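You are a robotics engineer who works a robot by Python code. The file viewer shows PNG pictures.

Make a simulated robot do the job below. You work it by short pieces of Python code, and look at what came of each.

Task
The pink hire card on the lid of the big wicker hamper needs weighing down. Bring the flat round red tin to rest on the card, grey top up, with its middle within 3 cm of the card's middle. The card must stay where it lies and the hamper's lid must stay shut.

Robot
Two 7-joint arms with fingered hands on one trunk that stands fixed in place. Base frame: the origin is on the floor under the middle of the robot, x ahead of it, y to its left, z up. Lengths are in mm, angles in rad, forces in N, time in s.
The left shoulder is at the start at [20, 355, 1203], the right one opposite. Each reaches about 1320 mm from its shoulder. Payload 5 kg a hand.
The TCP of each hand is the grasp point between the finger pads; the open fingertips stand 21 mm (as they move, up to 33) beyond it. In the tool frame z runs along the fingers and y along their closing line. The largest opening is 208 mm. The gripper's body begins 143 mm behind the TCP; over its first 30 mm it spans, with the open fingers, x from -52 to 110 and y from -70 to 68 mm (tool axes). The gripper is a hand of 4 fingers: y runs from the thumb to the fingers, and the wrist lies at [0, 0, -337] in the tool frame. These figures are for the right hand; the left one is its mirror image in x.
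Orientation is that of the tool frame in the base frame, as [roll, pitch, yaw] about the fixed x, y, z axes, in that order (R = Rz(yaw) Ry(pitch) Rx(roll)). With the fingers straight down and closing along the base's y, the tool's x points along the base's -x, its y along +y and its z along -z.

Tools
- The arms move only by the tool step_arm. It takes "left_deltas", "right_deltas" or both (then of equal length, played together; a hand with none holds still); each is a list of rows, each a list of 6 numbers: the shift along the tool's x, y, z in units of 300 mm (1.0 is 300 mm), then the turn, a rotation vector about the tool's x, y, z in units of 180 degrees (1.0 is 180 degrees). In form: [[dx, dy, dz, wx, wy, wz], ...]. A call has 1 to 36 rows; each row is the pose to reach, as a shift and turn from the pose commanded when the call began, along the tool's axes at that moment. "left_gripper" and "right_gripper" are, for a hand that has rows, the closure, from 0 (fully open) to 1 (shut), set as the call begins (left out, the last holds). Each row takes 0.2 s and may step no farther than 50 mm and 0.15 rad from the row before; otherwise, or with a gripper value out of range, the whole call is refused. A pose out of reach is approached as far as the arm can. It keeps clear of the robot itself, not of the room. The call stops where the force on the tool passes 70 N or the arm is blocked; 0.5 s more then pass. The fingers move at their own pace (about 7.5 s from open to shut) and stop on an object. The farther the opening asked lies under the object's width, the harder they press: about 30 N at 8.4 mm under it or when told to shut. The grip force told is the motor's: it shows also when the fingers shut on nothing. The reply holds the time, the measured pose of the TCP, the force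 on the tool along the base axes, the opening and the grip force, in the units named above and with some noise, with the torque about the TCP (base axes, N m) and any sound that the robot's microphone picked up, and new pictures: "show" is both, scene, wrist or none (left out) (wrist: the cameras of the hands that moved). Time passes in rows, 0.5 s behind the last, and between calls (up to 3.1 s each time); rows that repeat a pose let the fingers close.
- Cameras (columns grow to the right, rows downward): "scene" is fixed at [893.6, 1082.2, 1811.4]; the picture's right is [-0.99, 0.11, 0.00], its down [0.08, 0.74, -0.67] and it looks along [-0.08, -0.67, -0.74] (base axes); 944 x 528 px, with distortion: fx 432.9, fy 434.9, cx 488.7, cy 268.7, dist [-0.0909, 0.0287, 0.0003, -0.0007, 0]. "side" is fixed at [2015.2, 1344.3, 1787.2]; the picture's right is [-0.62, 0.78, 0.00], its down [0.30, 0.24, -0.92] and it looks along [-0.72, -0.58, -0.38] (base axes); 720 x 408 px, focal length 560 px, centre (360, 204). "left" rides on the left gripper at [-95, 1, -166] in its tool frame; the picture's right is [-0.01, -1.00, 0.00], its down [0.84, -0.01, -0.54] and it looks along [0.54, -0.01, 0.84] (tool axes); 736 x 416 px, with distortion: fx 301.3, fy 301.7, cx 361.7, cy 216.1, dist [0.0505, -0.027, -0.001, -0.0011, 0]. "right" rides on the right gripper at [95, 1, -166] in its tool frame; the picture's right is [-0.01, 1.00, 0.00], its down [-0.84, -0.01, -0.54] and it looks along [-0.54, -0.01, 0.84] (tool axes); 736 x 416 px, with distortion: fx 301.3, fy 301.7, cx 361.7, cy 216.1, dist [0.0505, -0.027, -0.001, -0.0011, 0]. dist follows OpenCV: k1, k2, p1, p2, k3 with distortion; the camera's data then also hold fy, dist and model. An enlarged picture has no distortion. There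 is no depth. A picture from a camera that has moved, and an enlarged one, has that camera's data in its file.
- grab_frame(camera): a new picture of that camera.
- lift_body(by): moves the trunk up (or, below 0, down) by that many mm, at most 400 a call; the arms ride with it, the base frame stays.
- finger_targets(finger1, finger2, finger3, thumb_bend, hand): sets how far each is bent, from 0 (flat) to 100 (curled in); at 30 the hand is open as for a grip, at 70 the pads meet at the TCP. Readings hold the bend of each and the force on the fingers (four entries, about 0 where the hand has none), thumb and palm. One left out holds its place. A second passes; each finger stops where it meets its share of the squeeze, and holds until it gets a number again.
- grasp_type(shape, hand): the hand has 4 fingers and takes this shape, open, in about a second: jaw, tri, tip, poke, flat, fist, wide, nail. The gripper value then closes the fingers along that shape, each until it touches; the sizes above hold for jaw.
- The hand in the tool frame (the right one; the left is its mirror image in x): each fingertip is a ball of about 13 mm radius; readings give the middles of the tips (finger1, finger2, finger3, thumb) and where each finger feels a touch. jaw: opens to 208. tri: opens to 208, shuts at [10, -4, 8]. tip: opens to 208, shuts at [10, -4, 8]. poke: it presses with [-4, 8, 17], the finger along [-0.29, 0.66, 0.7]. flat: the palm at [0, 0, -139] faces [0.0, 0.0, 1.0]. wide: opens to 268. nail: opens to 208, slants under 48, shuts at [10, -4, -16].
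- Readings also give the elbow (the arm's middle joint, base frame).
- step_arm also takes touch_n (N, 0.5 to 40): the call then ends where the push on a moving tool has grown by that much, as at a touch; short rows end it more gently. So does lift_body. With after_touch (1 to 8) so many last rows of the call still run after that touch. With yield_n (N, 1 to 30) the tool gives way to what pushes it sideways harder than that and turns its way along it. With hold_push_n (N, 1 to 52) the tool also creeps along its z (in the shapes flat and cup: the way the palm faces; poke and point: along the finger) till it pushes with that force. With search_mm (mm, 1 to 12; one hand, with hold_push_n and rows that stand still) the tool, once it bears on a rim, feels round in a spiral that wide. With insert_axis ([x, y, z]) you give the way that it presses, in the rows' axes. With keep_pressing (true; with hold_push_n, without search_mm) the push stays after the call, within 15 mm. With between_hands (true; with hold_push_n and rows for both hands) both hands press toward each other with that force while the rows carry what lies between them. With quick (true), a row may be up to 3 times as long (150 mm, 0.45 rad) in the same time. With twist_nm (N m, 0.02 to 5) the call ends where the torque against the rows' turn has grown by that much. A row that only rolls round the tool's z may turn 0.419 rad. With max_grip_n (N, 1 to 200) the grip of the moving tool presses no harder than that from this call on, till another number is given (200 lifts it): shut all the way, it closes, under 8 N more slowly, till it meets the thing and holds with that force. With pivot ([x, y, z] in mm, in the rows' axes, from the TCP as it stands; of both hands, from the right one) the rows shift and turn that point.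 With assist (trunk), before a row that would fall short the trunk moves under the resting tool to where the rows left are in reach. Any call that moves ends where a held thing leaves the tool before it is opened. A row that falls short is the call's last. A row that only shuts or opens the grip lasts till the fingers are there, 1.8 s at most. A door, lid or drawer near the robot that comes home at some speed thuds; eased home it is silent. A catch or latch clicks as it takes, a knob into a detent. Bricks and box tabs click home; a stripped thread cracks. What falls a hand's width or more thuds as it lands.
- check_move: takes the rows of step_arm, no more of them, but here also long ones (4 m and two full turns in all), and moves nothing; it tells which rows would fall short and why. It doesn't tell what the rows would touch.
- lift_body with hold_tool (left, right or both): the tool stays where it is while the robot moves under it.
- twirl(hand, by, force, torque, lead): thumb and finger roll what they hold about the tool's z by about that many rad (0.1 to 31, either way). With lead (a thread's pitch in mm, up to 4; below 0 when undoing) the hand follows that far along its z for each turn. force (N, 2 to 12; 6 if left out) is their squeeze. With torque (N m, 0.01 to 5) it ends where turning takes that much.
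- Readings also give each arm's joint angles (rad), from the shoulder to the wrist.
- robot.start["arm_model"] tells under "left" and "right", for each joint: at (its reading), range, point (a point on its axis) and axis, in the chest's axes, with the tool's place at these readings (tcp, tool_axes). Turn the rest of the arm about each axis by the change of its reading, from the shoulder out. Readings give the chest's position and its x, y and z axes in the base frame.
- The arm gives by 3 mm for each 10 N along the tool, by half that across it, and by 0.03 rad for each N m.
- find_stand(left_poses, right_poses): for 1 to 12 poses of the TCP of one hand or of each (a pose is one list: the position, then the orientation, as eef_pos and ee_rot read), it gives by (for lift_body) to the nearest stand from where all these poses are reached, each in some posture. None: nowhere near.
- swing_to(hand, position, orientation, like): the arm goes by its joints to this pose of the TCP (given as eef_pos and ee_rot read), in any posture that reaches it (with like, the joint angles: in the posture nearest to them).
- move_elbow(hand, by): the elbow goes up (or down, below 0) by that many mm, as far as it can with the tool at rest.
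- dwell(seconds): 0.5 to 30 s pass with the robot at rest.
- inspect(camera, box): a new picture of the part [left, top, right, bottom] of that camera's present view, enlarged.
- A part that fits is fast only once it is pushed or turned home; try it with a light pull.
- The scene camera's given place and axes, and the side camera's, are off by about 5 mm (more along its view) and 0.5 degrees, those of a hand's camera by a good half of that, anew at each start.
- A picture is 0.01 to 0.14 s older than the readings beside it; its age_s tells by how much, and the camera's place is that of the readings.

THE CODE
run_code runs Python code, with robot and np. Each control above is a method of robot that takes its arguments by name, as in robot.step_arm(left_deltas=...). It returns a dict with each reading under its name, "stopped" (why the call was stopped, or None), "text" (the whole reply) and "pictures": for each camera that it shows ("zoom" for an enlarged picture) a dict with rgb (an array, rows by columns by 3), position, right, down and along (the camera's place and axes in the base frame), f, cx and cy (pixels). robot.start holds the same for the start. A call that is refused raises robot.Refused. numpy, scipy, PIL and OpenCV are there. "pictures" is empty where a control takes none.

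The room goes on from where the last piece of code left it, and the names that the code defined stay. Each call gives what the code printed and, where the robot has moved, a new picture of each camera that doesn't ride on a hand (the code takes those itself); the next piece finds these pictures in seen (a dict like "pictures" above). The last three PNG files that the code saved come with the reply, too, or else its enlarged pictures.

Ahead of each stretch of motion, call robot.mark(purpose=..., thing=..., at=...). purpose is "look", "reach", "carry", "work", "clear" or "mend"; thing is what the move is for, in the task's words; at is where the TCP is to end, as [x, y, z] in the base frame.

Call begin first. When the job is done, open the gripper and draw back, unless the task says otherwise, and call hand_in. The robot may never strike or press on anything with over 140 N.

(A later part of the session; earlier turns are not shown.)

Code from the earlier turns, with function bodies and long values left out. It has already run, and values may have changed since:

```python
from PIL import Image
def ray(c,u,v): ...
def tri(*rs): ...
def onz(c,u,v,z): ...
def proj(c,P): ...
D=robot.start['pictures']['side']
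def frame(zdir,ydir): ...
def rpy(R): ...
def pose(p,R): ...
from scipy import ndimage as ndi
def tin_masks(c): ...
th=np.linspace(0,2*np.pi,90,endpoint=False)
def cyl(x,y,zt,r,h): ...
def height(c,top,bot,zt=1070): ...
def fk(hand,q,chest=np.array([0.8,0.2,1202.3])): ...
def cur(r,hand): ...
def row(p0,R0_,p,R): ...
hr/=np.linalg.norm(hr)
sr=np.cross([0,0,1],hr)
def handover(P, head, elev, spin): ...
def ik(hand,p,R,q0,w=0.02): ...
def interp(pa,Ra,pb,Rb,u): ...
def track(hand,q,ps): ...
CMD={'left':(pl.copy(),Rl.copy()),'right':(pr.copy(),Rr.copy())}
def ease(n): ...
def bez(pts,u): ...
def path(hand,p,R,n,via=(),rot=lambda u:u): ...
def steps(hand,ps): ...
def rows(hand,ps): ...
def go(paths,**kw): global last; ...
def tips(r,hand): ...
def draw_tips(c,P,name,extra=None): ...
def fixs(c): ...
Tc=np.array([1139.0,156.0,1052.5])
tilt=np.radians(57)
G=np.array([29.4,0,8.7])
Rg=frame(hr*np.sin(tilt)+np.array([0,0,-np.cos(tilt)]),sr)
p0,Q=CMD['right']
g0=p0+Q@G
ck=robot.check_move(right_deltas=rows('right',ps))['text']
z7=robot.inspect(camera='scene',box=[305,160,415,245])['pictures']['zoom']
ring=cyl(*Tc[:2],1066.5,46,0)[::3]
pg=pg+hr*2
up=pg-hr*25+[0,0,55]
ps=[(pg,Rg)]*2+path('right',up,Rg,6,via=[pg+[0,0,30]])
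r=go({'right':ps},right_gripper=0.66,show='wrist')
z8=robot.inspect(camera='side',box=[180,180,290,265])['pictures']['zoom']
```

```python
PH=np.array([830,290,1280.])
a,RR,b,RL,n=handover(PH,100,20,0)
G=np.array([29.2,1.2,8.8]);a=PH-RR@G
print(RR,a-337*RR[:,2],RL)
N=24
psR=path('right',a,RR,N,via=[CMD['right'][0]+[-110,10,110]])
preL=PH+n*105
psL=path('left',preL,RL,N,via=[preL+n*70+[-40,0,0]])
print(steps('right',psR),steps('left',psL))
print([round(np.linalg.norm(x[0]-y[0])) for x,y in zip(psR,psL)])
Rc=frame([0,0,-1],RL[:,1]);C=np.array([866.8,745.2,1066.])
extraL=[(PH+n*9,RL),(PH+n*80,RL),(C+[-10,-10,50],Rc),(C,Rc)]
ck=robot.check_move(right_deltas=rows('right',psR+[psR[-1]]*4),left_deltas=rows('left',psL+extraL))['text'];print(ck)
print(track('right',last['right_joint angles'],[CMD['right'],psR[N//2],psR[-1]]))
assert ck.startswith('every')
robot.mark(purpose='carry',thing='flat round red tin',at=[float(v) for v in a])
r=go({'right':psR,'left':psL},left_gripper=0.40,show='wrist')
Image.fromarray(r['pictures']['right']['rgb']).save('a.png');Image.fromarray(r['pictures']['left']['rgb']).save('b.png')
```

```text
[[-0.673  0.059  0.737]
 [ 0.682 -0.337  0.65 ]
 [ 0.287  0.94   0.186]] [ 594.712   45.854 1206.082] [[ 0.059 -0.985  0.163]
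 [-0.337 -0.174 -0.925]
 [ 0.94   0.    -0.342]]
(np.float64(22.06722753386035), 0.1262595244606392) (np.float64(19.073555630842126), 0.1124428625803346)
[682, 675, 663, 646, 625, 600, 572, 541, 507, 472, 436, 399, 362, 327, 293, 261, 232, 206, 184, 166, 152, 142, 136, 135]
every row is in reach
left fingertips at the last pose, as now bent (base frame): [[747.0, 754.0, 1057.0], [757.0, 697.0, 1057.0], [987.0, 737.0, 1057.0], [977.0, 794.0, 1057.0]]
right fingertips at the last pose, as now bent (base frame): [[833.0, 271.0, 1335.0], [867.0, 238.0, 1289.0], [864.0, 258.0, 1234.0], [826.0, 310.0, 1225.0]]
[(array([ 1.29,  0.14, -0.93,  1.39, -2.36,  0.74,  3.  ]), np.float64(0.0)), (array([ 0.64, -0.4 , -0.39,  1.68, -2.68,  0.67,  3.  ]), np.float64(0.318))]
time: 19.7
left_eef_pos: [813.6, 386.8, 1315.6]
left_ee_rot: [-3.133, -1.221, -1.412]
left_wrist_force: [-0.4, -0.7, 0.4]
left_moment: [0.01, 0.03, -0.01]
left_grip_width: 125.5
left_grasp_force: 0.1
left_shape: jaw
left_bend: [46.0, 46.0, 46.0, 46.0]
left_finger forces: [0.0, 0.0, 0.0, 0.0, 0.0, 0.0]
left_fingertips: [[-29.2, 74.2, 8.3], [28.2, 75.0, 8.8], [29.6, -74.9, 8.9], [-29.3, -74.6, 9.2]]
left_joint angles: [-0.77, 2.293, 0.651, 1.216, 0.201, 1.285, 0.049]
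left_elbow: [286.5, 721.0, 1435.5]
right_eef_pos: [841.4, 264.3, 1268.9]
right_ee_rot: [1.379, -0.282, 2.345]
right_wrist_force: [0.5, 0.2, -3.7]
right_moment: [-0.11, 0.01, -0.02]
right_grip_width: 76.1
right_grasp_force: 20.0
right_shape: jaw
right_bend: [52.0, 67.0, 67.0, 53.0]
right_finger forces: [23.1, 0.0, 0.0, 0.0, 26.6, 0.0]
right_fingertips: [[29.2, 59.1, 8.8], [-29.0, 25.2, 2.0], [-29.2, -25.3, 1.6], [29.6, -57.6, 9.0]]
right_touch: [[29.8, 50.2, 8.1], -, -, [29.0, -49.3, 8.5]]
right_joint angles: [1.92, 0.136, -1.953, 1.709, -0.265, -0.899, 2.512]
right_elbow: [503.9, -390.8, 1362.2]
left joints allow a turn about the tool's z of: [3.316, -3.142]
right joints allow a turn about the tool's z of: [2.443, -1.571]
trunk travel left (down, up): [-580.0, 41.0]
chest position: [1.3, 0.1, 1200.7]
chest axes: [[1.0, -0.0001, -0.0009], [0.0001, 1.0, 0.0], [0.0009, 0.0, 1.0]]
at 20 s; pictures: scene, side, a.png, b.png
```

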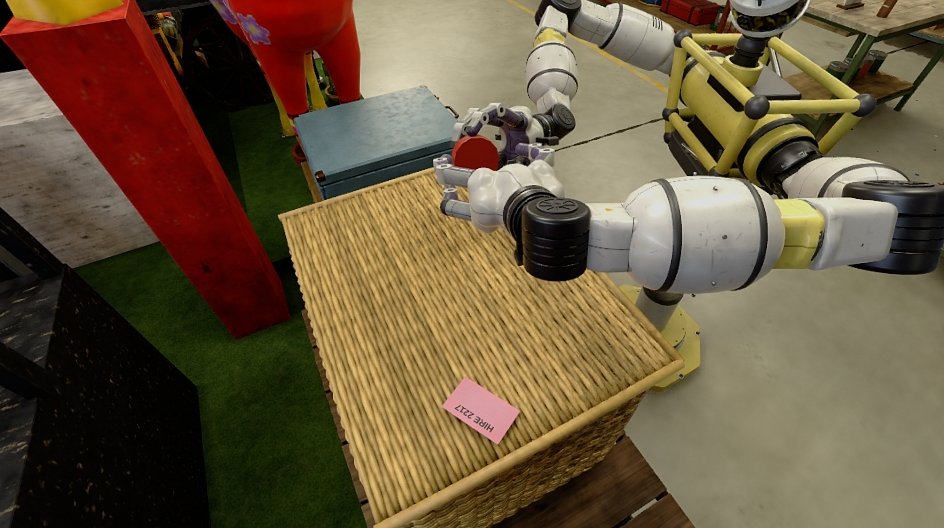

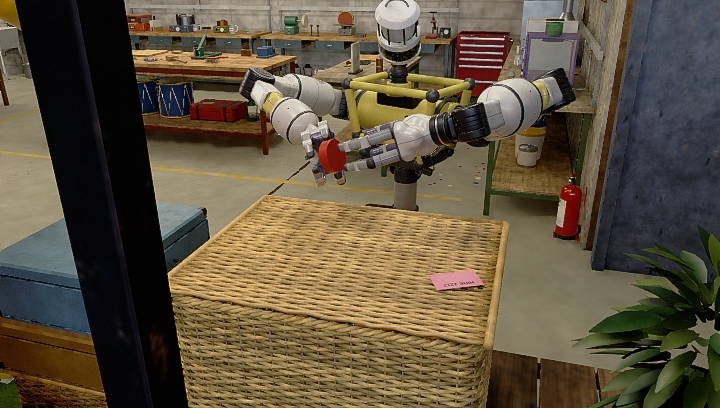

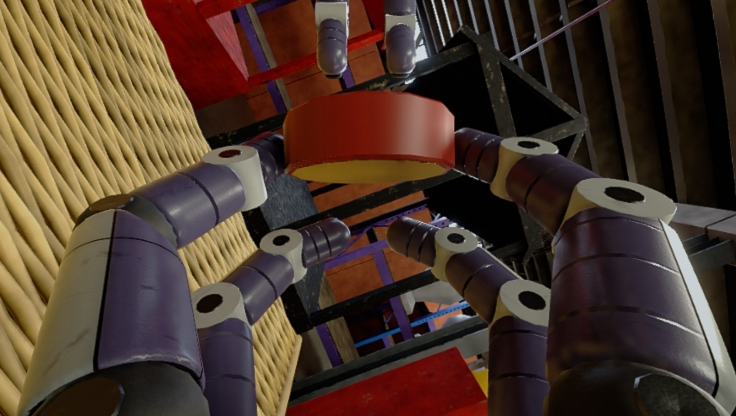

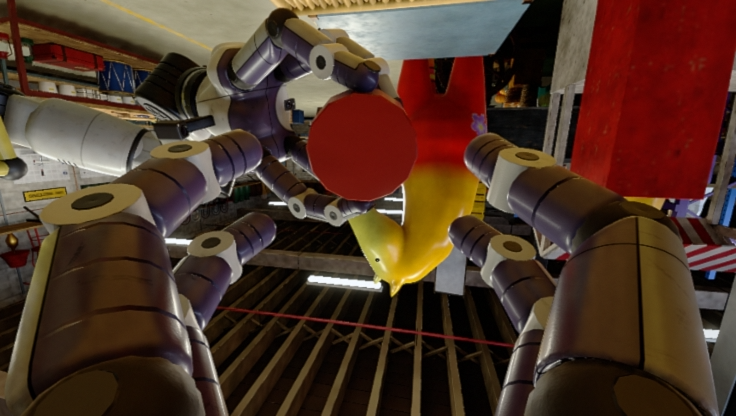

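```python
za=robot.inspect(camera='left',box=[270,80,460,215])['pictures']['zoom']
zb=robot.inspect(camera='right',box=[270,80,470,200])['pictures']['zoom']
zc=robot.inspect(camera='side',box=[295,128,375,188])['pictures']['zoom']
for c,nm in ((za,'a'),(zb,'b'),(zc,'c')):Image.fromarray(c['rgb']).save(nm+'.png')
```

```text
at 20 s; pictures: a.png, b.png, c.png
```

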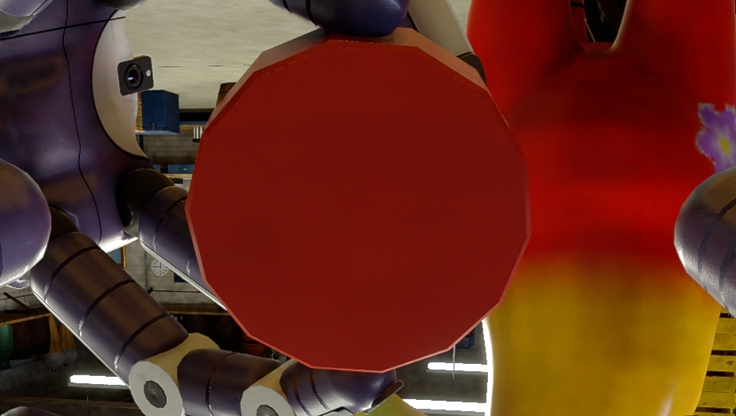

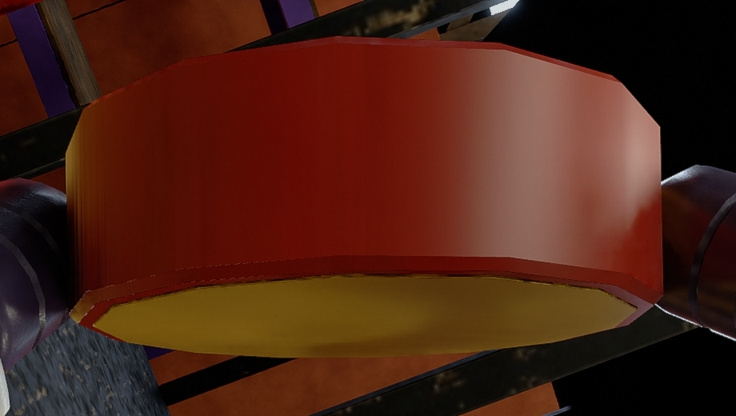

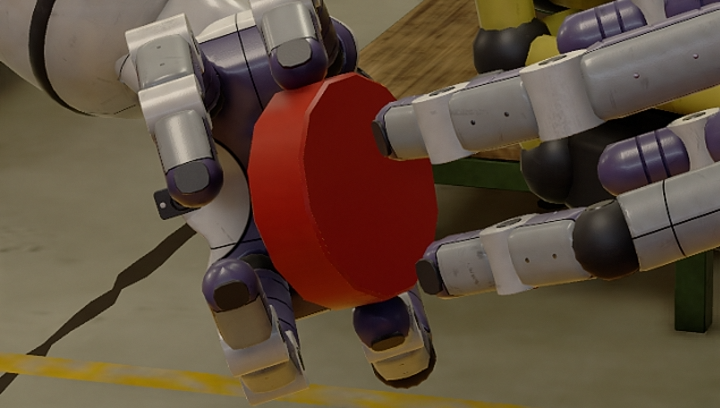

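```python
for cam,box,nm in (('side',[120,0,420,160],'a'),('scene',[230,0,560,220],'b'),('side',[440,0,720,260],'c')):
    Image.fromarray(robot.inspect(camera=cam,box=box)['pictures']['zoom']['rgb']).save(nm+'.png')
PS=np.array([850,340,1053.])
hd=np.radians(40);h2=np.array([np.cos(hd),np.sin(hd),0]);s2=np.cross([0,0,1],h2)
Rs=frame(h2*np.sin(tilt)+np.array([0,0,-np.cos(tilt)]),s2);pS=PS-Rs@G
N=24
psR=path('right',pS+[0,0,11],Rs,N,via=[pS+[-10,-30,130],pS+[0,0,70]],rot=lambda u:min(1,u/0.92))
waitL=np.array([838,490,1225.])
psL=path('left',waitL,Rc,N,via=[CMD['left'][0]+n*90])
def cloud(p,R,hand):
    P=[[x,s*y,z] for x in(-29,29) for s in(-1,1) for y,z in((70,8),(88,-25),(100,-70),(85,-110),(60,-145),(45,-200))]+[[95 if hand=='right' else -95,0,-166]]
    if hand=='right':P+=[list(G+40*np.array([-np.cos(tilt)*np.cos(t),np.sin(t),np.sin(tilt)*np.cos(t)])) for t in th[::10]]
    return p+np.array(P)@R.T
from scipy.spatial.distance import cdist
def gap(psR,psL):return [round(cdist(cloud(*x,'right'),cloud(*y,'left')).min()) for x,y in zip(psR,psL)]
print(gap(psR,psL),[round(cloud(*x,'right')[:,2].min()) for x in psR],steps('right',psR),steps('left',psL))
print(robot.check_move(right_deltas=rows('right',psR+[(pS,Rs)]),left_deltas=rows('left',psL+[psL[-1]]))['text'])
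```

```text
[104, 105, 105, 106, 108, 111, 106, 101, 98, 97, 99, 102, 104, 95, 88, 84, 83, 83, 85, 86, 85, 84, 84, 84] [1153, 1151, 1148, 1145, 1142, 1138, 1130, 1122, 1115, 1110, 1107, 1103, 1099, 1095, 1090, 1086, 1083, 1081, 1080, 1076, 1071, 1067, 1065, 1064] (np.float64(12.925597695920313), 0.13954898950548716) (np.float64(10.660415497110684), 0.07973391350158178)
every row is in reach
left fingertips at the last pose, as now bent (base frame): [[759.0, 506.0, 1215.0], [769.0, 449.0, 1215.0], [917.0, 475.0, 1216.0], [907.0, 532.0, 1215.0]]
right fingertips at the last pose, as now bent (base frame): [[813.0, 385.0, 1053.0], [854.0, 375.0, 1106.0], [887.0, 337.0, 1106.0], [888.0, 295.0, 1053.0]]
at 20 s; pictures: scene, side, a.png, b.png, c.png
```

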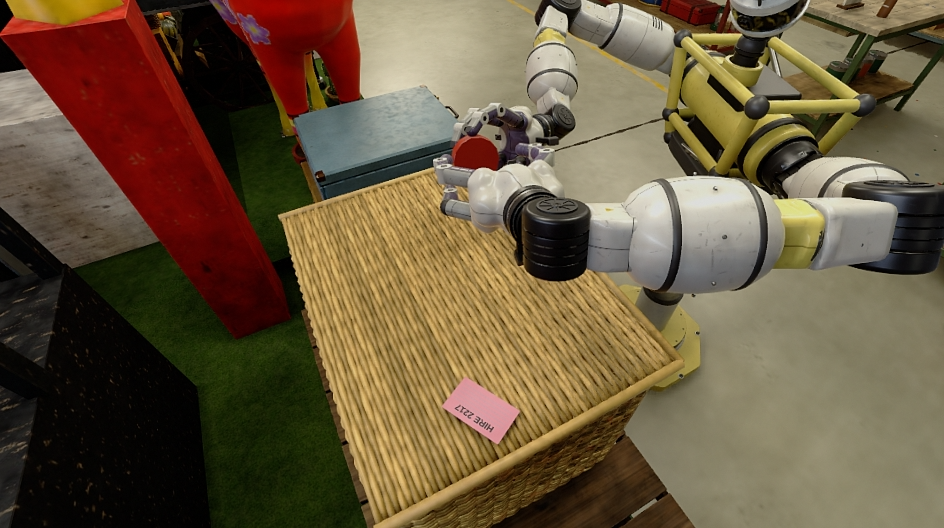

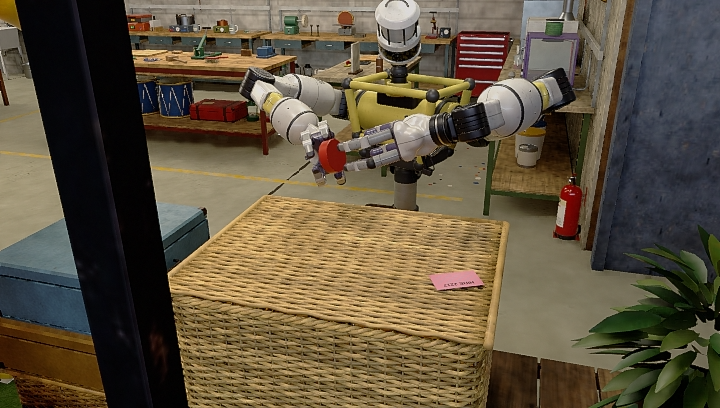

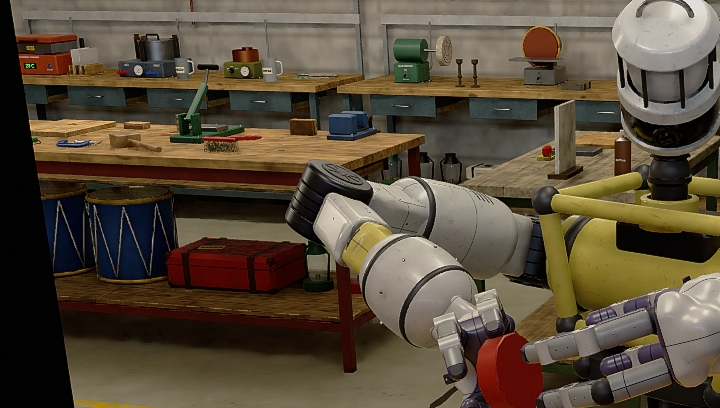

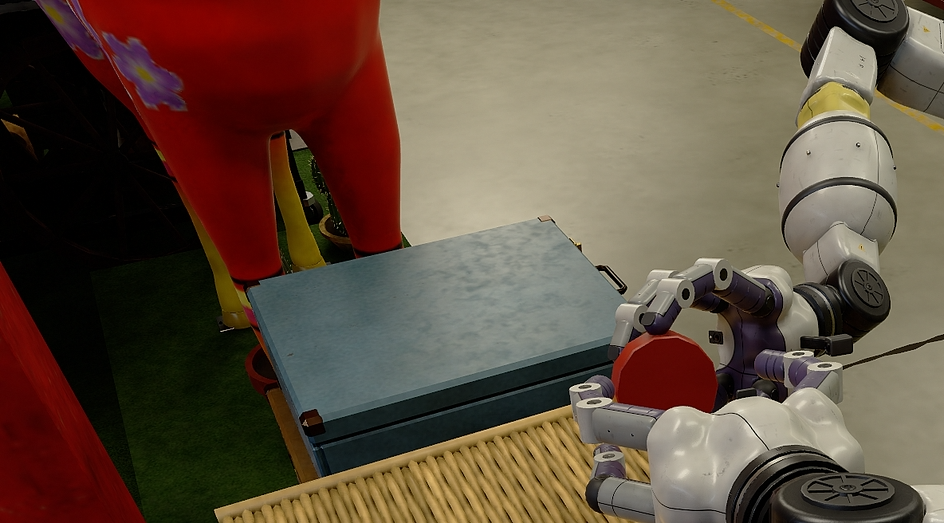

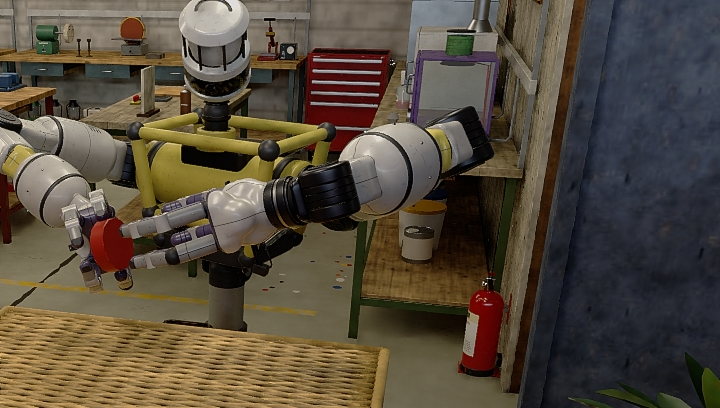

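```python
waitL=np.array([838,500,1225.])
psL=path('left',waitL,Rc,N,via=[CMD['left'][0]+n*90])
robot.mark(purpose='mend',thing='flat round red tin',at=[float(v) for v in pS])
r=go({'right':psR,'left':psL},show='wrist')
print(tips(r,'right'))
Image.fromarray(r['pictures']['right']['rgb']).save('a.png');Image.fromarray(r['pictures']['left']['rgb']).save('b.png')
u=proj(D,PS)[0];z8=robot.inspect(camera='side',box=[int(u[0]-55),int(u[1]-45),int(u[0]+55),int(u[1]+30)])['pictures']['zoom'];draw_tips(z8,tips(last,'right'),'c.png')
```

```text
time: 28.9
left_eef_pos: [837.7, 500.8, 1224.2]
left_ee_rot: [3.141, -0.001, -1.396]
left_wrist_force: [-0.9, -0.2, 0.2]
left_moment: [0.0, 0.02, -0.02]
left_grip_width: 125.5
left_grasp_force: 0.1
left_shape: jaw
left_bend: [46.0, 46.0, 46.0, 46.0]
left_finger forces: [0.1, 0.0, 0.1, 0.1, 0.0, 0.1]
left_fingertips: [[-29.2, 74.2, 8.3], [28.2, 75.0, 8.8], [29.6, -74.9, 8.9], [-29.3, -74.6, 9.2]]
left_joint angles: [-0.958, 2.56, 1.112, 0.953, -1.103, 1.785, 0.48]
left_elbow: [394.7, 610.2, 1446.0]
right_eef_pos: [858.7, 345.9, 1094.6]
right_ee_rot: [3.133, 0.997, -2.455]
right_wrist_force: [-0.7, 0.3, -2.8]
right_moment: [0.01, 0.0, 0.0]
right_grip_width: 75.7
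right_grasp_force: 18.1
right_shape: jaw
right_bend: [52.0, 66.0, 66.0, 53.0]
right_finger forces: [23.5, 0.1, 0.0, 0.0, 23.4, 0.0]
right_fingertips: [[29.2, 59.1, 8.8], [-28.8, 25.6, 3.5], [-29.4, -25.6, 2.6], [29.6, -57.6, 9.0]]
right_touch: [[29.7, 50.5, 7.3], -, -, [28.4, -48.9, 8.6]]
right_joint angles: [1.637, -0.051, -1.503, 1.349, 0.876, -0.935, -0.63]
right_elbow: [526.8, -292.7, 1238.8]
left joints allow a turn about the tool's z of: [3.491, -2.443]
right joints allow a turn about the tool's z of: [3.316, -2.793]
trunk travel left (down, up): [-580.0, 41.0]
chest position: [0.2, 0.5, 1203.3]
chest axes: [[1.0, -0.0001, -0.0009], [0.0001, 1.0, -0.0001], [0.0009, 0.0001, 1.0]]
[[ 814.317  386.032 1065.575]
 [ 856.675  377.378 1117.007]
 [ 889.088  337.736 1117.761]
 [ 888.903  296.282 1064.587]]
at 29 s; pictures: scene, side, a.png, b.png, c.png
```

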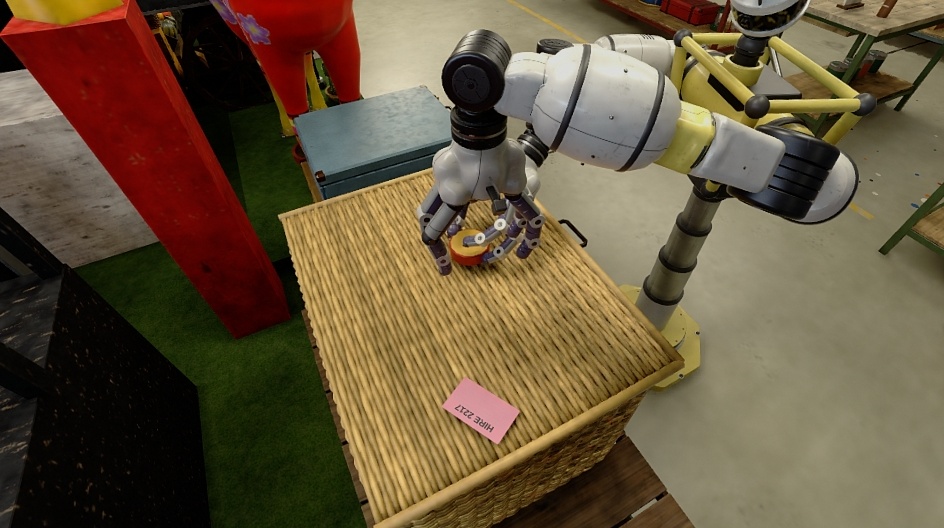

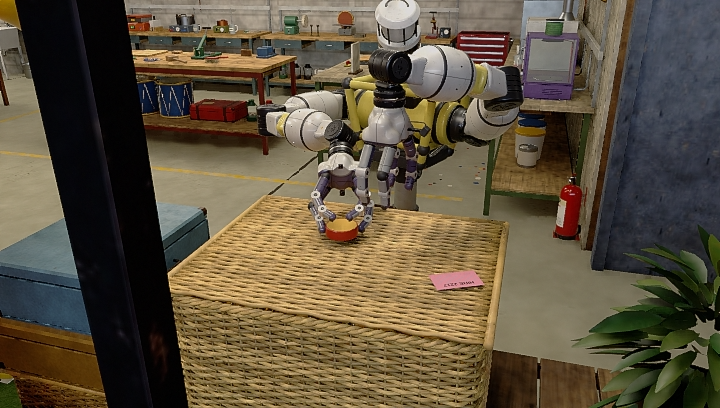

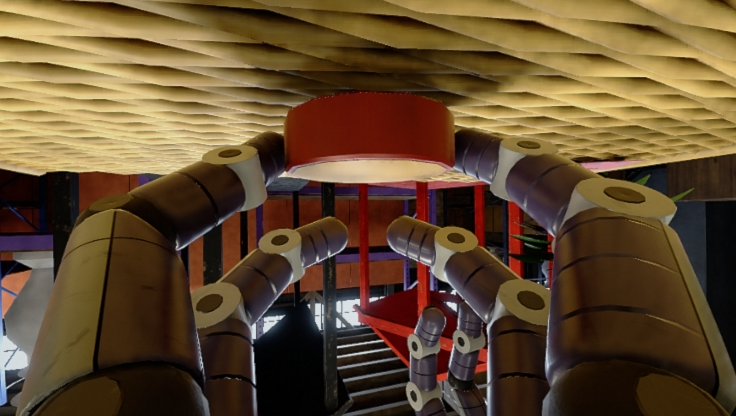

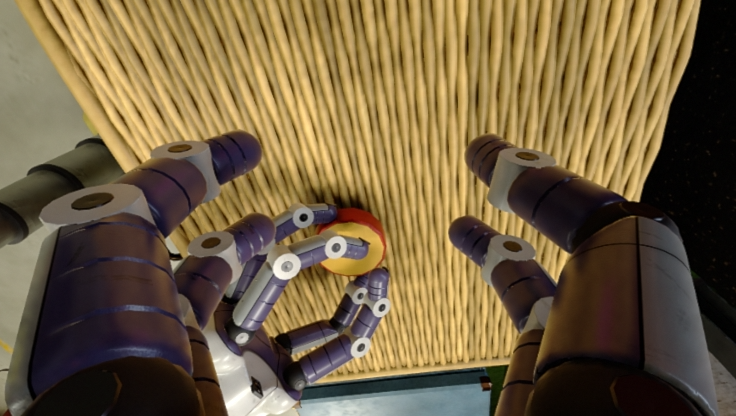

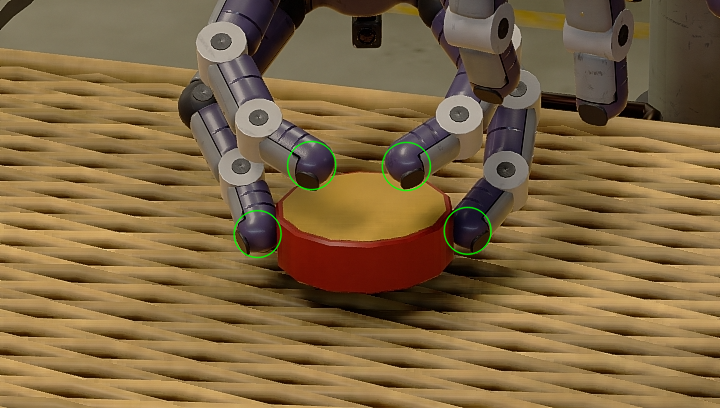

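```python
p0=CMD['right'][0]
robot.mark(purpose='carry',thing='flat round red tin',at=[float(v) for v in pS])
r=go({'right':[(p0-[0,0,1.5*k],Rs) for k in range(1,13)]},touch_n=3,show='wrist')
print(tips(r,'right'))
Image.fromarray(r['pictures']['right']['rgb']).save('a.png')
```

```text
time: 31.5
left_eef_pos: [837.5, 500.7, 1224.3]
left_ee_rot: [3.139, -0.001, -1.396]
left_wrist_force: [-0.2, -0.4, -0.1]
left_moment: [-0.01, -0.02, 0.04]
left_grip_width: 125.5
left_grasp_force: 0.1
left_shape: jaw
left_bend: [46.0, 46.0, 46.0, 46.0]
left_finger forces: [0.0, 0.0, 0.1, 0.0, 0.0, 0.0]
left_fingertips: [[-29.2, 74.2, 8.3], [28.2, 75.0, 8.8], [29.6, -74.9, 8.9], [-29.3, -74.6, 9.2]]
left_joint angles: [-0.958, 2.562, 1.112, 0.951, -1.101, 1.787, 0.478]
left_elbow: [394.7, 610.2, 1446.0]
right_eef_pos: [858.0, 344.9, 1081.7]
right_ee_rot: [3.132, 0.995, -2.454]
right_wrist_force: [-0.4, -1.2, -2.6]
right_moment: [-0.02, -0.02, -0.02]
right_grip_width: 76.2
right_grasp_force: 18.4
right_shape: jaw
right_bend: [52.0, 66.0, 66.0, 53.0]
right_finger forces: [23.2, 0.0, 0.0, 0.0, 23.4, 0.0]
right_fingertips: [[29.2, 59.1, 8.8], [-28.8, 25.6, 3.5], [-29.4, -25.6, 2.6], [29.6, -57.6, 9.0]]
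right_touch: [[30.0, 50.1, 8.1], -, -, [29.7, -48.1, 9.1]]
right_joint angles: [1.623, -0.049, -1.508, 1.353, 0.859, -0.929, -0.623]
right_elbow: [531.3, -292.1, 1233.6]
right joints allow a turn about the tool's z of: [3.142, -2.793]
trunk travel left (down, up): [-581.0, 40.0]
chest position: [0.1, 0.4, 1203.2]
chest axes: [[1.0, 0.0, -0.0008], [0.0, 1.0, 0.0], [0.0008, 0.0, 1.0]]
stopped in row 10 (right hand): the force on the tool changed by as much as was asked; the commanded pose now lies on the row's line, as far along as the tool got
[[ 813.488  384.926 1052.726]
 [ 855.959  376.393 1104.084]
 [ 888.446  336.812 1104.81 ]
 [ 888.237  295.313 1051.672]]
at 31 s; pictures: scene, side, a.png
```

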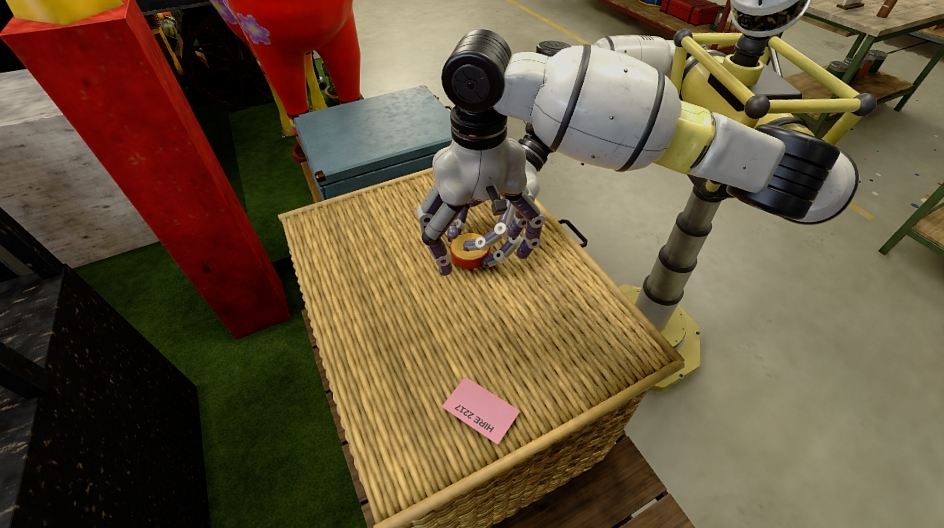

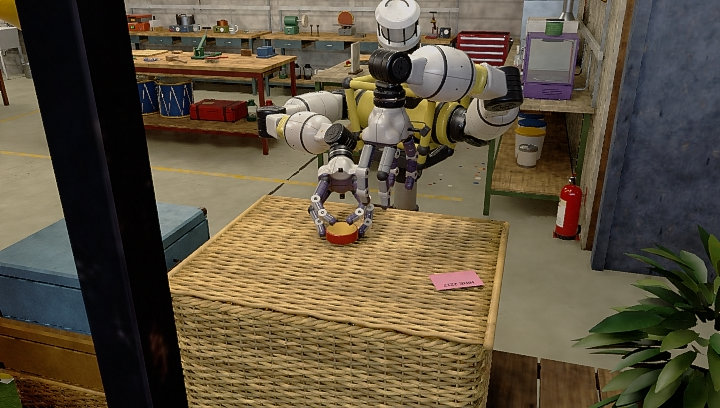

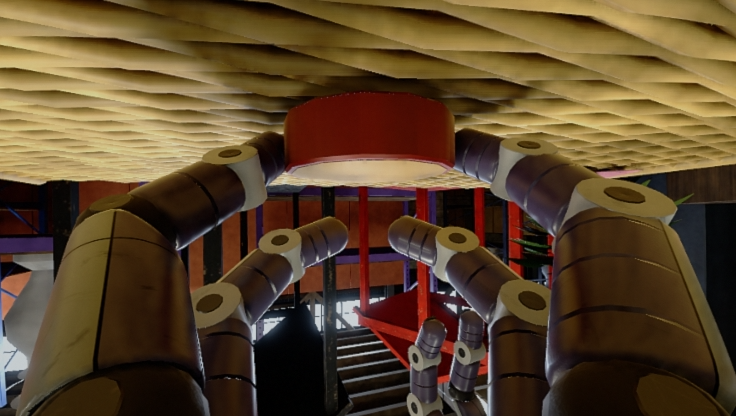

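```python
p0,Q=CMD['right']
T2=np.array([851.3,340.5,1052.5])
restR=np.array([680,110,1215.])
psR=[(p0,Q)]*7+path('right',restR,Q,14,via=[p0-Q[:,2]*150+[0,0,20]]);psR+=[psR[-1]]*5
overL=T2+[0,0,8.8+55]
psL=[CMD['left']]*14+path('left',overL,Rc,12,via=[overL+[0,10,90]])
print(gap(psR,psL),steps('right',psR),steps('left',psL))
ck=robot.check_move(right_deltas=rows('right',psR),left_deltas=rows('left',psL))['text'];print(ck);assert ck.startswith('every')
robot.mark(purpose='clear',thing='flat round red tin',at=[float(v) for v in restR])
r=go({'right':psR,'left':psL},right_gripper=0.36,show='wrist')
Image.fromarray(r['pictures']['left']['rgb']).save('a.png')
ring=cyl(*T2[:2],1066,46,0)[::3]
za=robot.inspect(camera='left',box=[270,90,460,225])['pictures']['zoom'];draw_tips(za,[],'b.png',ring)
u=proj(D,T2)[0];z8=robot.inspect(camera='side',box=[int(u[0]-55),int(u[1]-45),int(u[0]+55),int(u[1]+30)])['pictures']['zoom'];draw_tips(z8,tips(last,'left'),'c.png',ring)
```

```text
[98, 98, 98, 98, 98, 98, 98, 98, 99, 102, 104, 115, 130, 153, 176, 190, 198, 202, 197, 188, 177, 167, 163, 163, 164, 165] (np.float64(36.209830726324824), 0.0) (np.float64(27.532813341629314), 2.924736346390096e-17)
left hand would fall short: row 18, 19, 20, 21, 22, 23, 24, 25, 26 (row 18: joint 1, 2 at its end (1 is at the shoulder); short by 18.0 mm and 0.0 rad; another posture of the arm reaches the last pose; with assist the robot looks for a place from which the rows are in reach)
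left fingertips at the last pose, as now bent (base frame): [[771.0, 357.0, 1108.0], [781.0, 300.0, 1108.0], [929.0, 325.0, 1107.0], [919.0, 383.0, 1107.0]]
right fingertips at the last pose, as now bent (base frame): [[635.0, 150.0, 1185.0], [677.0, 142.0, 1237.0], [710.0, 102.0, 1237.0], [710.0, 61.0, 1186.0]]
Traceback (most recent call last):
  File "code24", line 9, in <module>
    ck=robot.check_move(right_deltas=rows('right',psR),left_deltas=rows('left',psL))['text'];print(ck);assert ck.startswith('every')
                                                                                                              ~~~~~~~~~~~~~^^^^^^^^^
AssertionError
at 31 s; pictures: scene, side
```

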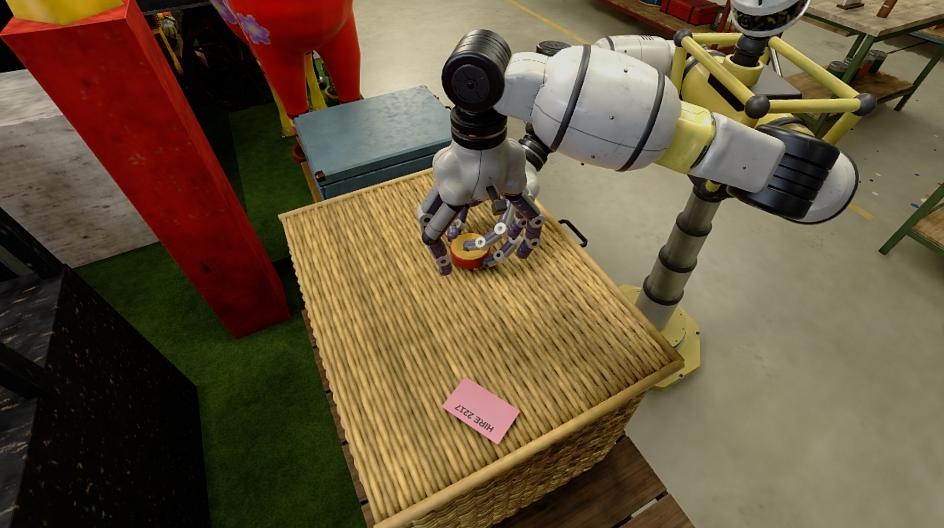

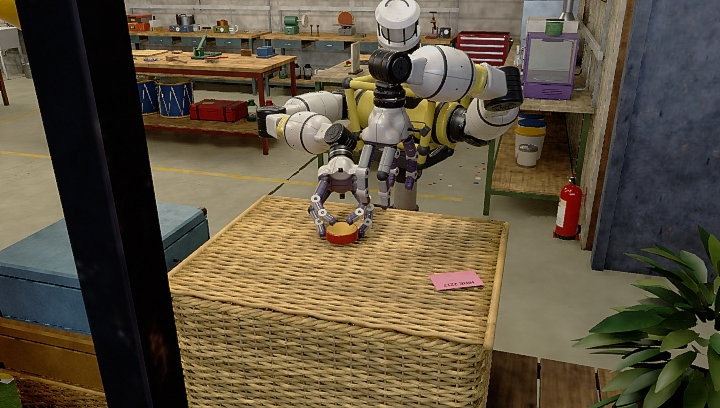

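```python
def RLg(head,t):
    he=np.radians(head);w=np.array([np.cos(he),np.sin(he),0]);a=np.radians(t)
    return frame(-w*np.sin(a)+np.array([0,0,-np.cos(a)]),np.cross([0,0,1],w))
for head in (100,125,150):
  for t in (0,3,5,7):
    R=RLg(head,t);g=T2+[0,0,2]-R[:,2]*8.8;ov=g-R[:,2]*55
    Cc=np.array([866.8,745.2,1058])-R[:,2]*8.8
    ps=path('left',ov,R,12,via=[ov+[-8,20,50]])+[(g,R),(g+[0,15,50],R),(Cc+[0,-15,50],R),(Cc,R)]
    print(head,t,robot.check_move(left_deltas=rows('left',ps),right_deltas=rows('right',[psR[-1]]*len(ps)))['text'].split('\n')[0][:170])
```

```text
100 0 left hand would fall short: row 6, 7, 8, 9, 10, 11, 12, 13, 14 (row 6: joint 1, 2 at its end (1 is at the shoulder); short by 27.0 mm and 0.0 rad; another posture of the 
100 3 left hand would fall short: row 7, 8, 9, 10, 11, 12, 13, 14 (row 7: joint 1, 2 at its end (1 is at the shoulder); short by 23.0 mm and 0.0 rad; another posture of the arm
100 5 left hand would fall short: row 8, 9, 10, 11, 12 (row 8: joint 1, 2 at its end (1 is at the shoulder); short by 10.0 mm and 0.0 rad; another posture of the arm reaches th
100 7 every row is in reach
125 0 left hand would fall short: row 6, 7, 8, 9, 10, 11, 12, 13, 14 (row 6: joint 1, 2 at its end (1 is at the shoulder); short by 27.0 mm and 0.052 rad; another posture of th
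125 3 left hand would fall short: row 8, 9, 10, 11, 12, 13, 14 (row 8: joint 1, 2 at its end (1 is at the shoulder); short by 19.0 mm and 0.052 rad; another posture of the arm 
125 5 every row is in reach
125 7 every row is in reach
150 0 left hand would fall short: row 6, 7, 8, 9, 10, 11, 12, 13, 14 (row 6: joint 1, 2 at its end (1 is at the shoulder); short by 27.0 mm and 0.105 rad; another posture of th
150 3 left hand would fall short: row 8, 9, 10, 11, 12 (row 8: joint 1, 2 at its end (1 is at the shoulder); short by 10.0 mm and 0.052 rad; another posture of the arm reaches 
150 5 every row is in reach
150 7 every row is in reach
at 31 s; pictures: scene, side
```

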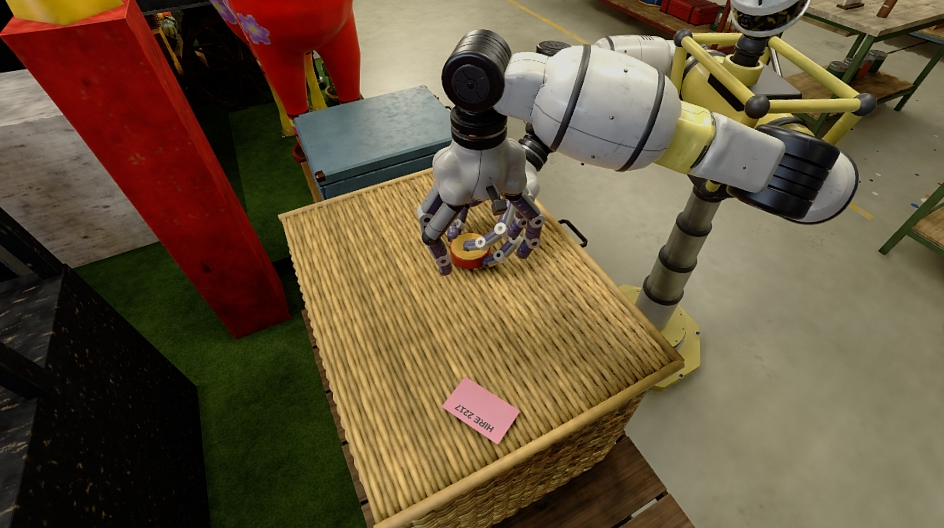

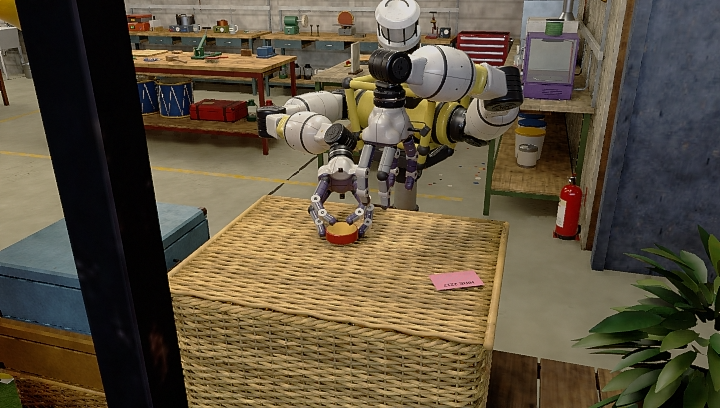

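```python
RL2=RLg(145,7);GL=np.array([0,0,8.8])
gL=np.array([*T2[:2],1056.3])-RL2@GL;overL=gL-RL2[:,2]*52
psL=[CMD['left']]*14+path('left',overL,RL2,12,via=[overL+[-8,20,55]])
print(gap(psR,psL),steps('right',psR),steps('left',psL))
ck=robot.check_move(right_deltas=rows('right',psR),left_deltas=rows('left',psL))['text'];print(ck);assert ck.startswith('every')
robot.mark(purpose='clear',thing='flat round red tin',at=[float(v) for v in restR])
r=go({'right':psR,'left':psL},right_gripper=0.36,show='wrist')
Image.fromarray(r['pictures']['left']['rgb']).save('a.png')
ring=cyl(*T2[:2],1066,46,0)[::3]
za=robot.inspect(camera='left',box=[220,70,510,270])['pictures']['zoom'];draw_tips(za,tips(last,'left'),'b.png',ring)
u=proj(D,T2)[0];z8=robot.inspect(camera='side',box=[int(u[0]-55),int(u[1]-45),int(u[0]+55),int(u[1]+30)])['pictures']['zoom'];draw_tips(z8,tips(last,'left'),'c.png',ring)
print(CMD['left'][0])
```

```text
[98, 98, 98, 98, 98, 98, 98, 98, 99, 102, 104, 115, 130, 153, 175, 187, 194, 191, 185, 178, 170, 166, 161, 158, 157, 157] (np.float64(36.209830726324824), 0.0) (np.float64(27.28983054721288), 0.10279719900730191)
every row is in reach
left fingertips at the last pose, as now bent (base frame): [[778.0, 300.0, 1104.0], [826.0, 267.0, 1112.0], [912.0, 390.0, 1111.0], [865.0, 423.0, 1104.0]]
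right fingertips at the last pose, as now bent (base frame): [[635.0, 150.0, 1185.0], [677.0, 142.0, 1237.0], [710.0, 102.0, 1237.0], [710.0, 61.0, 1186.0]]
time: 38.0
left_eef_pos: [844.2, 345.7, 1116.9]
left_ee_rot: [3.14, -0.124, -0.615]
left_wrist_force: [0.0, 0.3, 0.0]
left_moment: [0.05, 0.0, -0.05]
left_grip_width: 125.5
left_grasp_force: 0.0
left_shape: jaw
left_bend: [46.0, 46.0, 46.0, 46.0]
left_finger forces: [0.0, 0.0, 0.0, 0.1, 0.0, 0.0]
left_fingertips: [[-29.2, 74.2, 8.3], [28.2, 75.0, 8.8], [29.6, -74.9, 8.9], [-29.3, -74.6, 9.2]]
left_joint angles: [-1.011, 2.557, 1.119, 1.288, -1.094, 1.468, 1.559]
left_elbow: [402.7, 608.7, 1426.7]
right_eef_pos: [680.1, 110.8, 1214.7]
right_ee_rot: [-3.139, 0.997, -2.446]
right_wrist_force: [0.0, -0.1, 0.0]
right_moment: [0.0, 0.04, 0.01]
right_grip_width: 132.3
right_grasp_force: 0.0
right_shape: jaw
right_bend: [44.0, 45.0, 45.0, 45.0]
right_finger forces: [0.1, 0.0, 0.1, 0.1, 0.0, 0.0]
right_fingertips: [[29.1, 79.0, 7.6], [-29.9, 78.4, 7.8], [-29.4, -79.4, 7.2], [28.8, -78.8, 9.0]]
right_joint angles: [1.777, 0.428, -1.353, 2.084, 1.023, -1.211, -0.473]
right_elbow: [488.2, -535.9, 1308.1]
left joints allow a turn about the tool's z of: [4.538, -1.396]
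right joints allow a turn about the tool's z of: [4.363, -4.887]
trunk travel left (down, up): [-581.0, 40.0]
chest position: [0.1, 0.4, 1203.1]
chest axes: [[1.0, 0.0, -0.0007], [0.0, 1.0, 0.0], [0.0007, 0.0, 1.0]]
[ 845.23   344.75  1116.647]
at 38 s; pictures: scene, side, a.png, b.png, c.png
```

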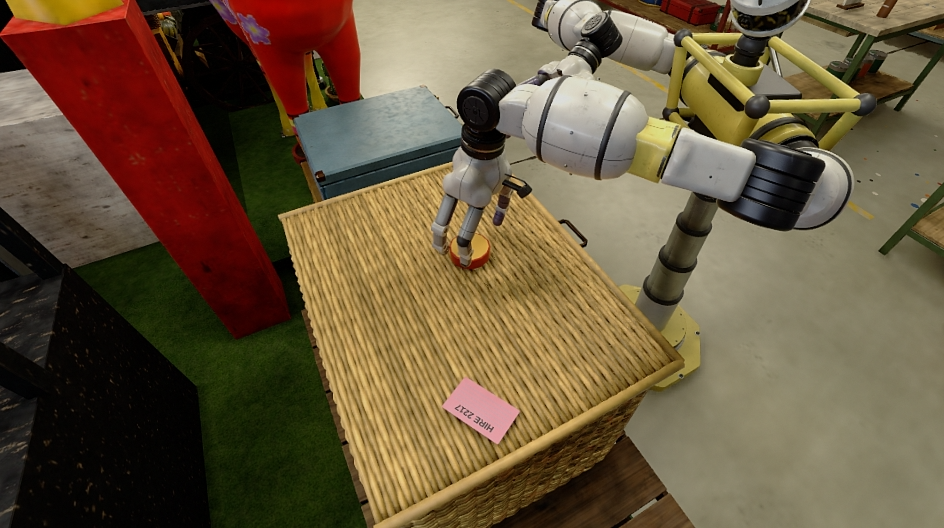

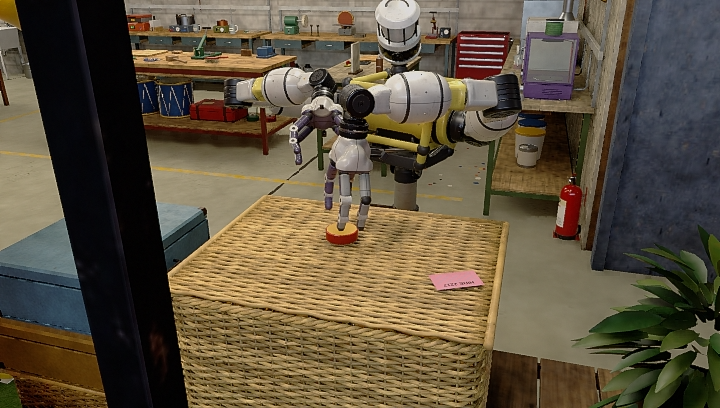

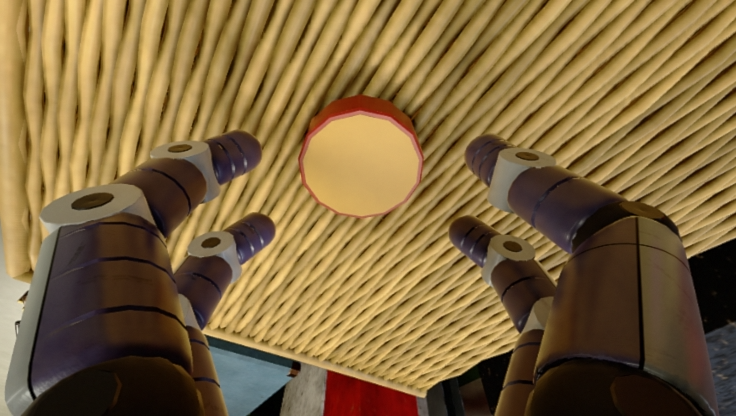

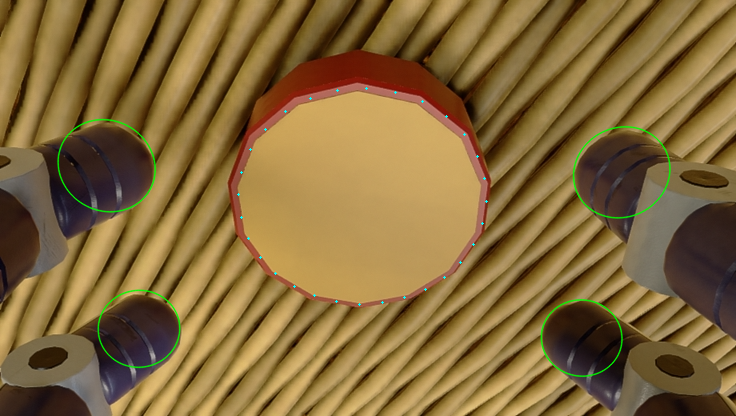

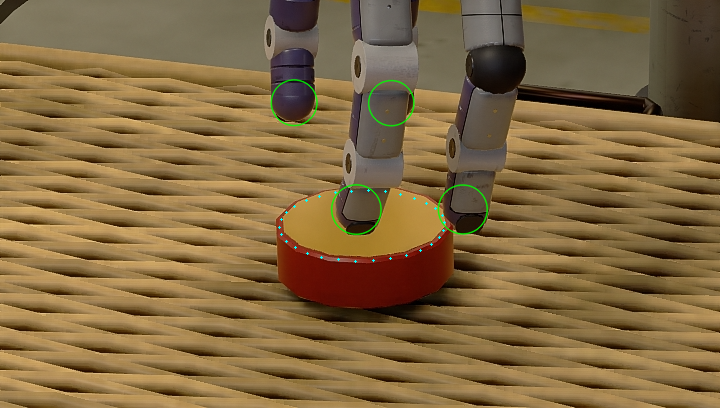

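```python
robot.mark(purpose='reach',thing='flat round red tin',at=[float(v) for v in gL])
r=go({'left':path('left',gL,RL2,7)},show='wrist')
c=r['pictures']['left'];ring=cyl(*T2[:2],1066,46,0)[::3];draw_tips(c,[],'a.png',ring)
im=c['rgb'].astype(float);red=ndi.binary_opening((im[...,0]>2.6*im[...,1])&(im[...,0]>60),iterations=2);red[300:]=0
ys,xs=np.nonzero(red);ex=proj(c,cyl(*T2[:2],1066,48.5,30));print(xs.mean(),ys.min(),ex[:,0].mean(),ex[:,1].min())
if abs(xs.mean()-ex[:,0].mean())<10 and abs(ys.min()-ex[:,1].min())<10 and max(r['left_finger forces'])<0.7:
    r=go({'left':[(gL,RL2)]*9},left_gripper=0.665,show='wrist')
    Image.fromarray(r['pictures']['left']['rgb']).save('b.png');print(tips(r,'left'))
```

```text
time: 39.9
left_eef_pos: [849.6, 341.9, 1065.6]
left_ee_rot: [3.138, -0.124, -0.615]
left_wrist_force: [0.2, 0.2, 0.1]
left_moment: [0.0, 0.0, -0.03]
left_grip_width: 125.5
left_grasp_force: 0.2
left_shape: jaw
left_bend: [46.0, 46.0, 46.0, 46.0]
left_finger forces: [0.0, 0.0, 0.1, 0.1, 0.1, 0.1]
left_fingertips: [[-29.2, 74.2, 8.3], [28.2, 75.0, 8.8], [29.6, -74.9, 8.9], [-29.3, -74.6, 9.2]]
left_joint angles: [-1.063, 2.546, 1.114, 1.321, -1.129, 1.408, 1.578]
left_elbow: [415.3, 612.5, 1402.7]
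right_eef_pos: [677.3, 111.2, 1214.4]
right_ee_rot: [-3.14, 0.997, -2.443]
right_wrist_force: [-0.6, 0.2, 0.0]
right_moment: [-0.01, -0.02, -0.03]
right_grip_width: 132.3
right_grasp_force: 0.1
right_shape: jaw
right_bend: [44.0, 45.0, 45.0, 45.0]
right_finger forces: [0.0, 0.0, 0.0, 0.0, 0.0, 0.0]
right_fingertips: [[29.1, 79.0, 7.6], [-29.9, 78.4, 7.8], [-29.4, -79.4, 7.2], [28.8, -78.8, 9.0]]
right_joint angles: [1.777, 0.428, -1.353, 2.084, 1.025, -1.213, -0.471]
right_elbow: [488.3, -536.2, 1310.1]
left joints allow a turn about the tool's z of: [4.538, -1.396]
trunk travel left (down, up): [-581.0, 40.0]
chest position: [0.4, -0.9, 1202.1]
chest axes: [[1.0, 0.0, -0.0007], [0.0, 1.0, 0.0], [0.0007, 0.0, 1.0]]
361.10333642261355 112 361.7316282213212 111.35888059731069
time: 43.3
left_eef_pos: [847.9, 341.0, 1064.8]
left_ee_rot: [3.138, -0.124, -0.615]
left_wrist_force: [0.5, 0.3, -0.3]
left_mean force: [-0.01, 0.13, -0.06]
left_moment: [0.01, -0.04, 0.03]
left_grip_width: 77.8
left_grasp_force: 28.4
left_shape: jaw
left_bend: [55.0, 55.0, 55.0, 55.0]
left_finger forces: [24.1, 24.3, 24.0, 0.0, 22.1, 0.0]
left_fingertips: [[-29.0, 51.2, 7.9], [28.3, 50.0, 7.2], [29.0, -52.0, 8.8], [-29.9, -50.6, 7.9]]
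left_touch: [[-25.5, 42.7, 9.3], [25.5, 43.2, 7.3], [25.4, -43.3, 8.4], [-26.1, -42.0, 7.4]]
left_joint angles: [-1.063, 2.545, 1.114, 1.325, -1.129, 1.408, 1.58]
left_elbow: [412.3, 614.5, 1402.4]
right_eef_pos: [677.4, 111.3, 1214.3]
right_ee_rot: [3.141, 0.997, -2.443]
right_wrist_force: [0.7, -0.3, -0.4]
right_mean force: [-0.02, -0.15, 0.03]
right_moment: [0.0, -0.01, -0.01]
right_grip_width: 132.3
right_grasp_force: 0.0
right_shape: jaw
right_bend: [44.0, 45.0, 45.0, 45.0]
right_finger forces: [0.1, 0.1, 0.0, 0.0, 0.0, 0.1]
right_fingertips: [[29.1, 79.0, 7.6], [-29.9, 78.4, 7.8], [-29.4, -79.4, 7.2], [28.8, -78.8, 9.0]]
right_joint angles: [1.777, 0.428, -1.353, 2.084, 1.025, -1.213, -0.471]
right_elbow: [488.3, -536.2, 1310.1]
left joints allow a turn about the tool's z of: [4.538, -1.396]
trunk travel left (down, up): [-581.0, 40.0]
chest position: [0.5, -0.8, 1202.1]
chest axes: [[1.0, 0.0, -0.0008], [0.0, 1.0, -0.0001], [0.0008, 0.0001, 1.0]]
[[ 795.618  315.211 1053.556]
 [ 842.684  283.437 1061.334]
 [ 902.296  366.202 1059.469]
 [ 853.66   398.847 1053.082]]
at 43 s; pictures: scene, side, a.png, b.png
```

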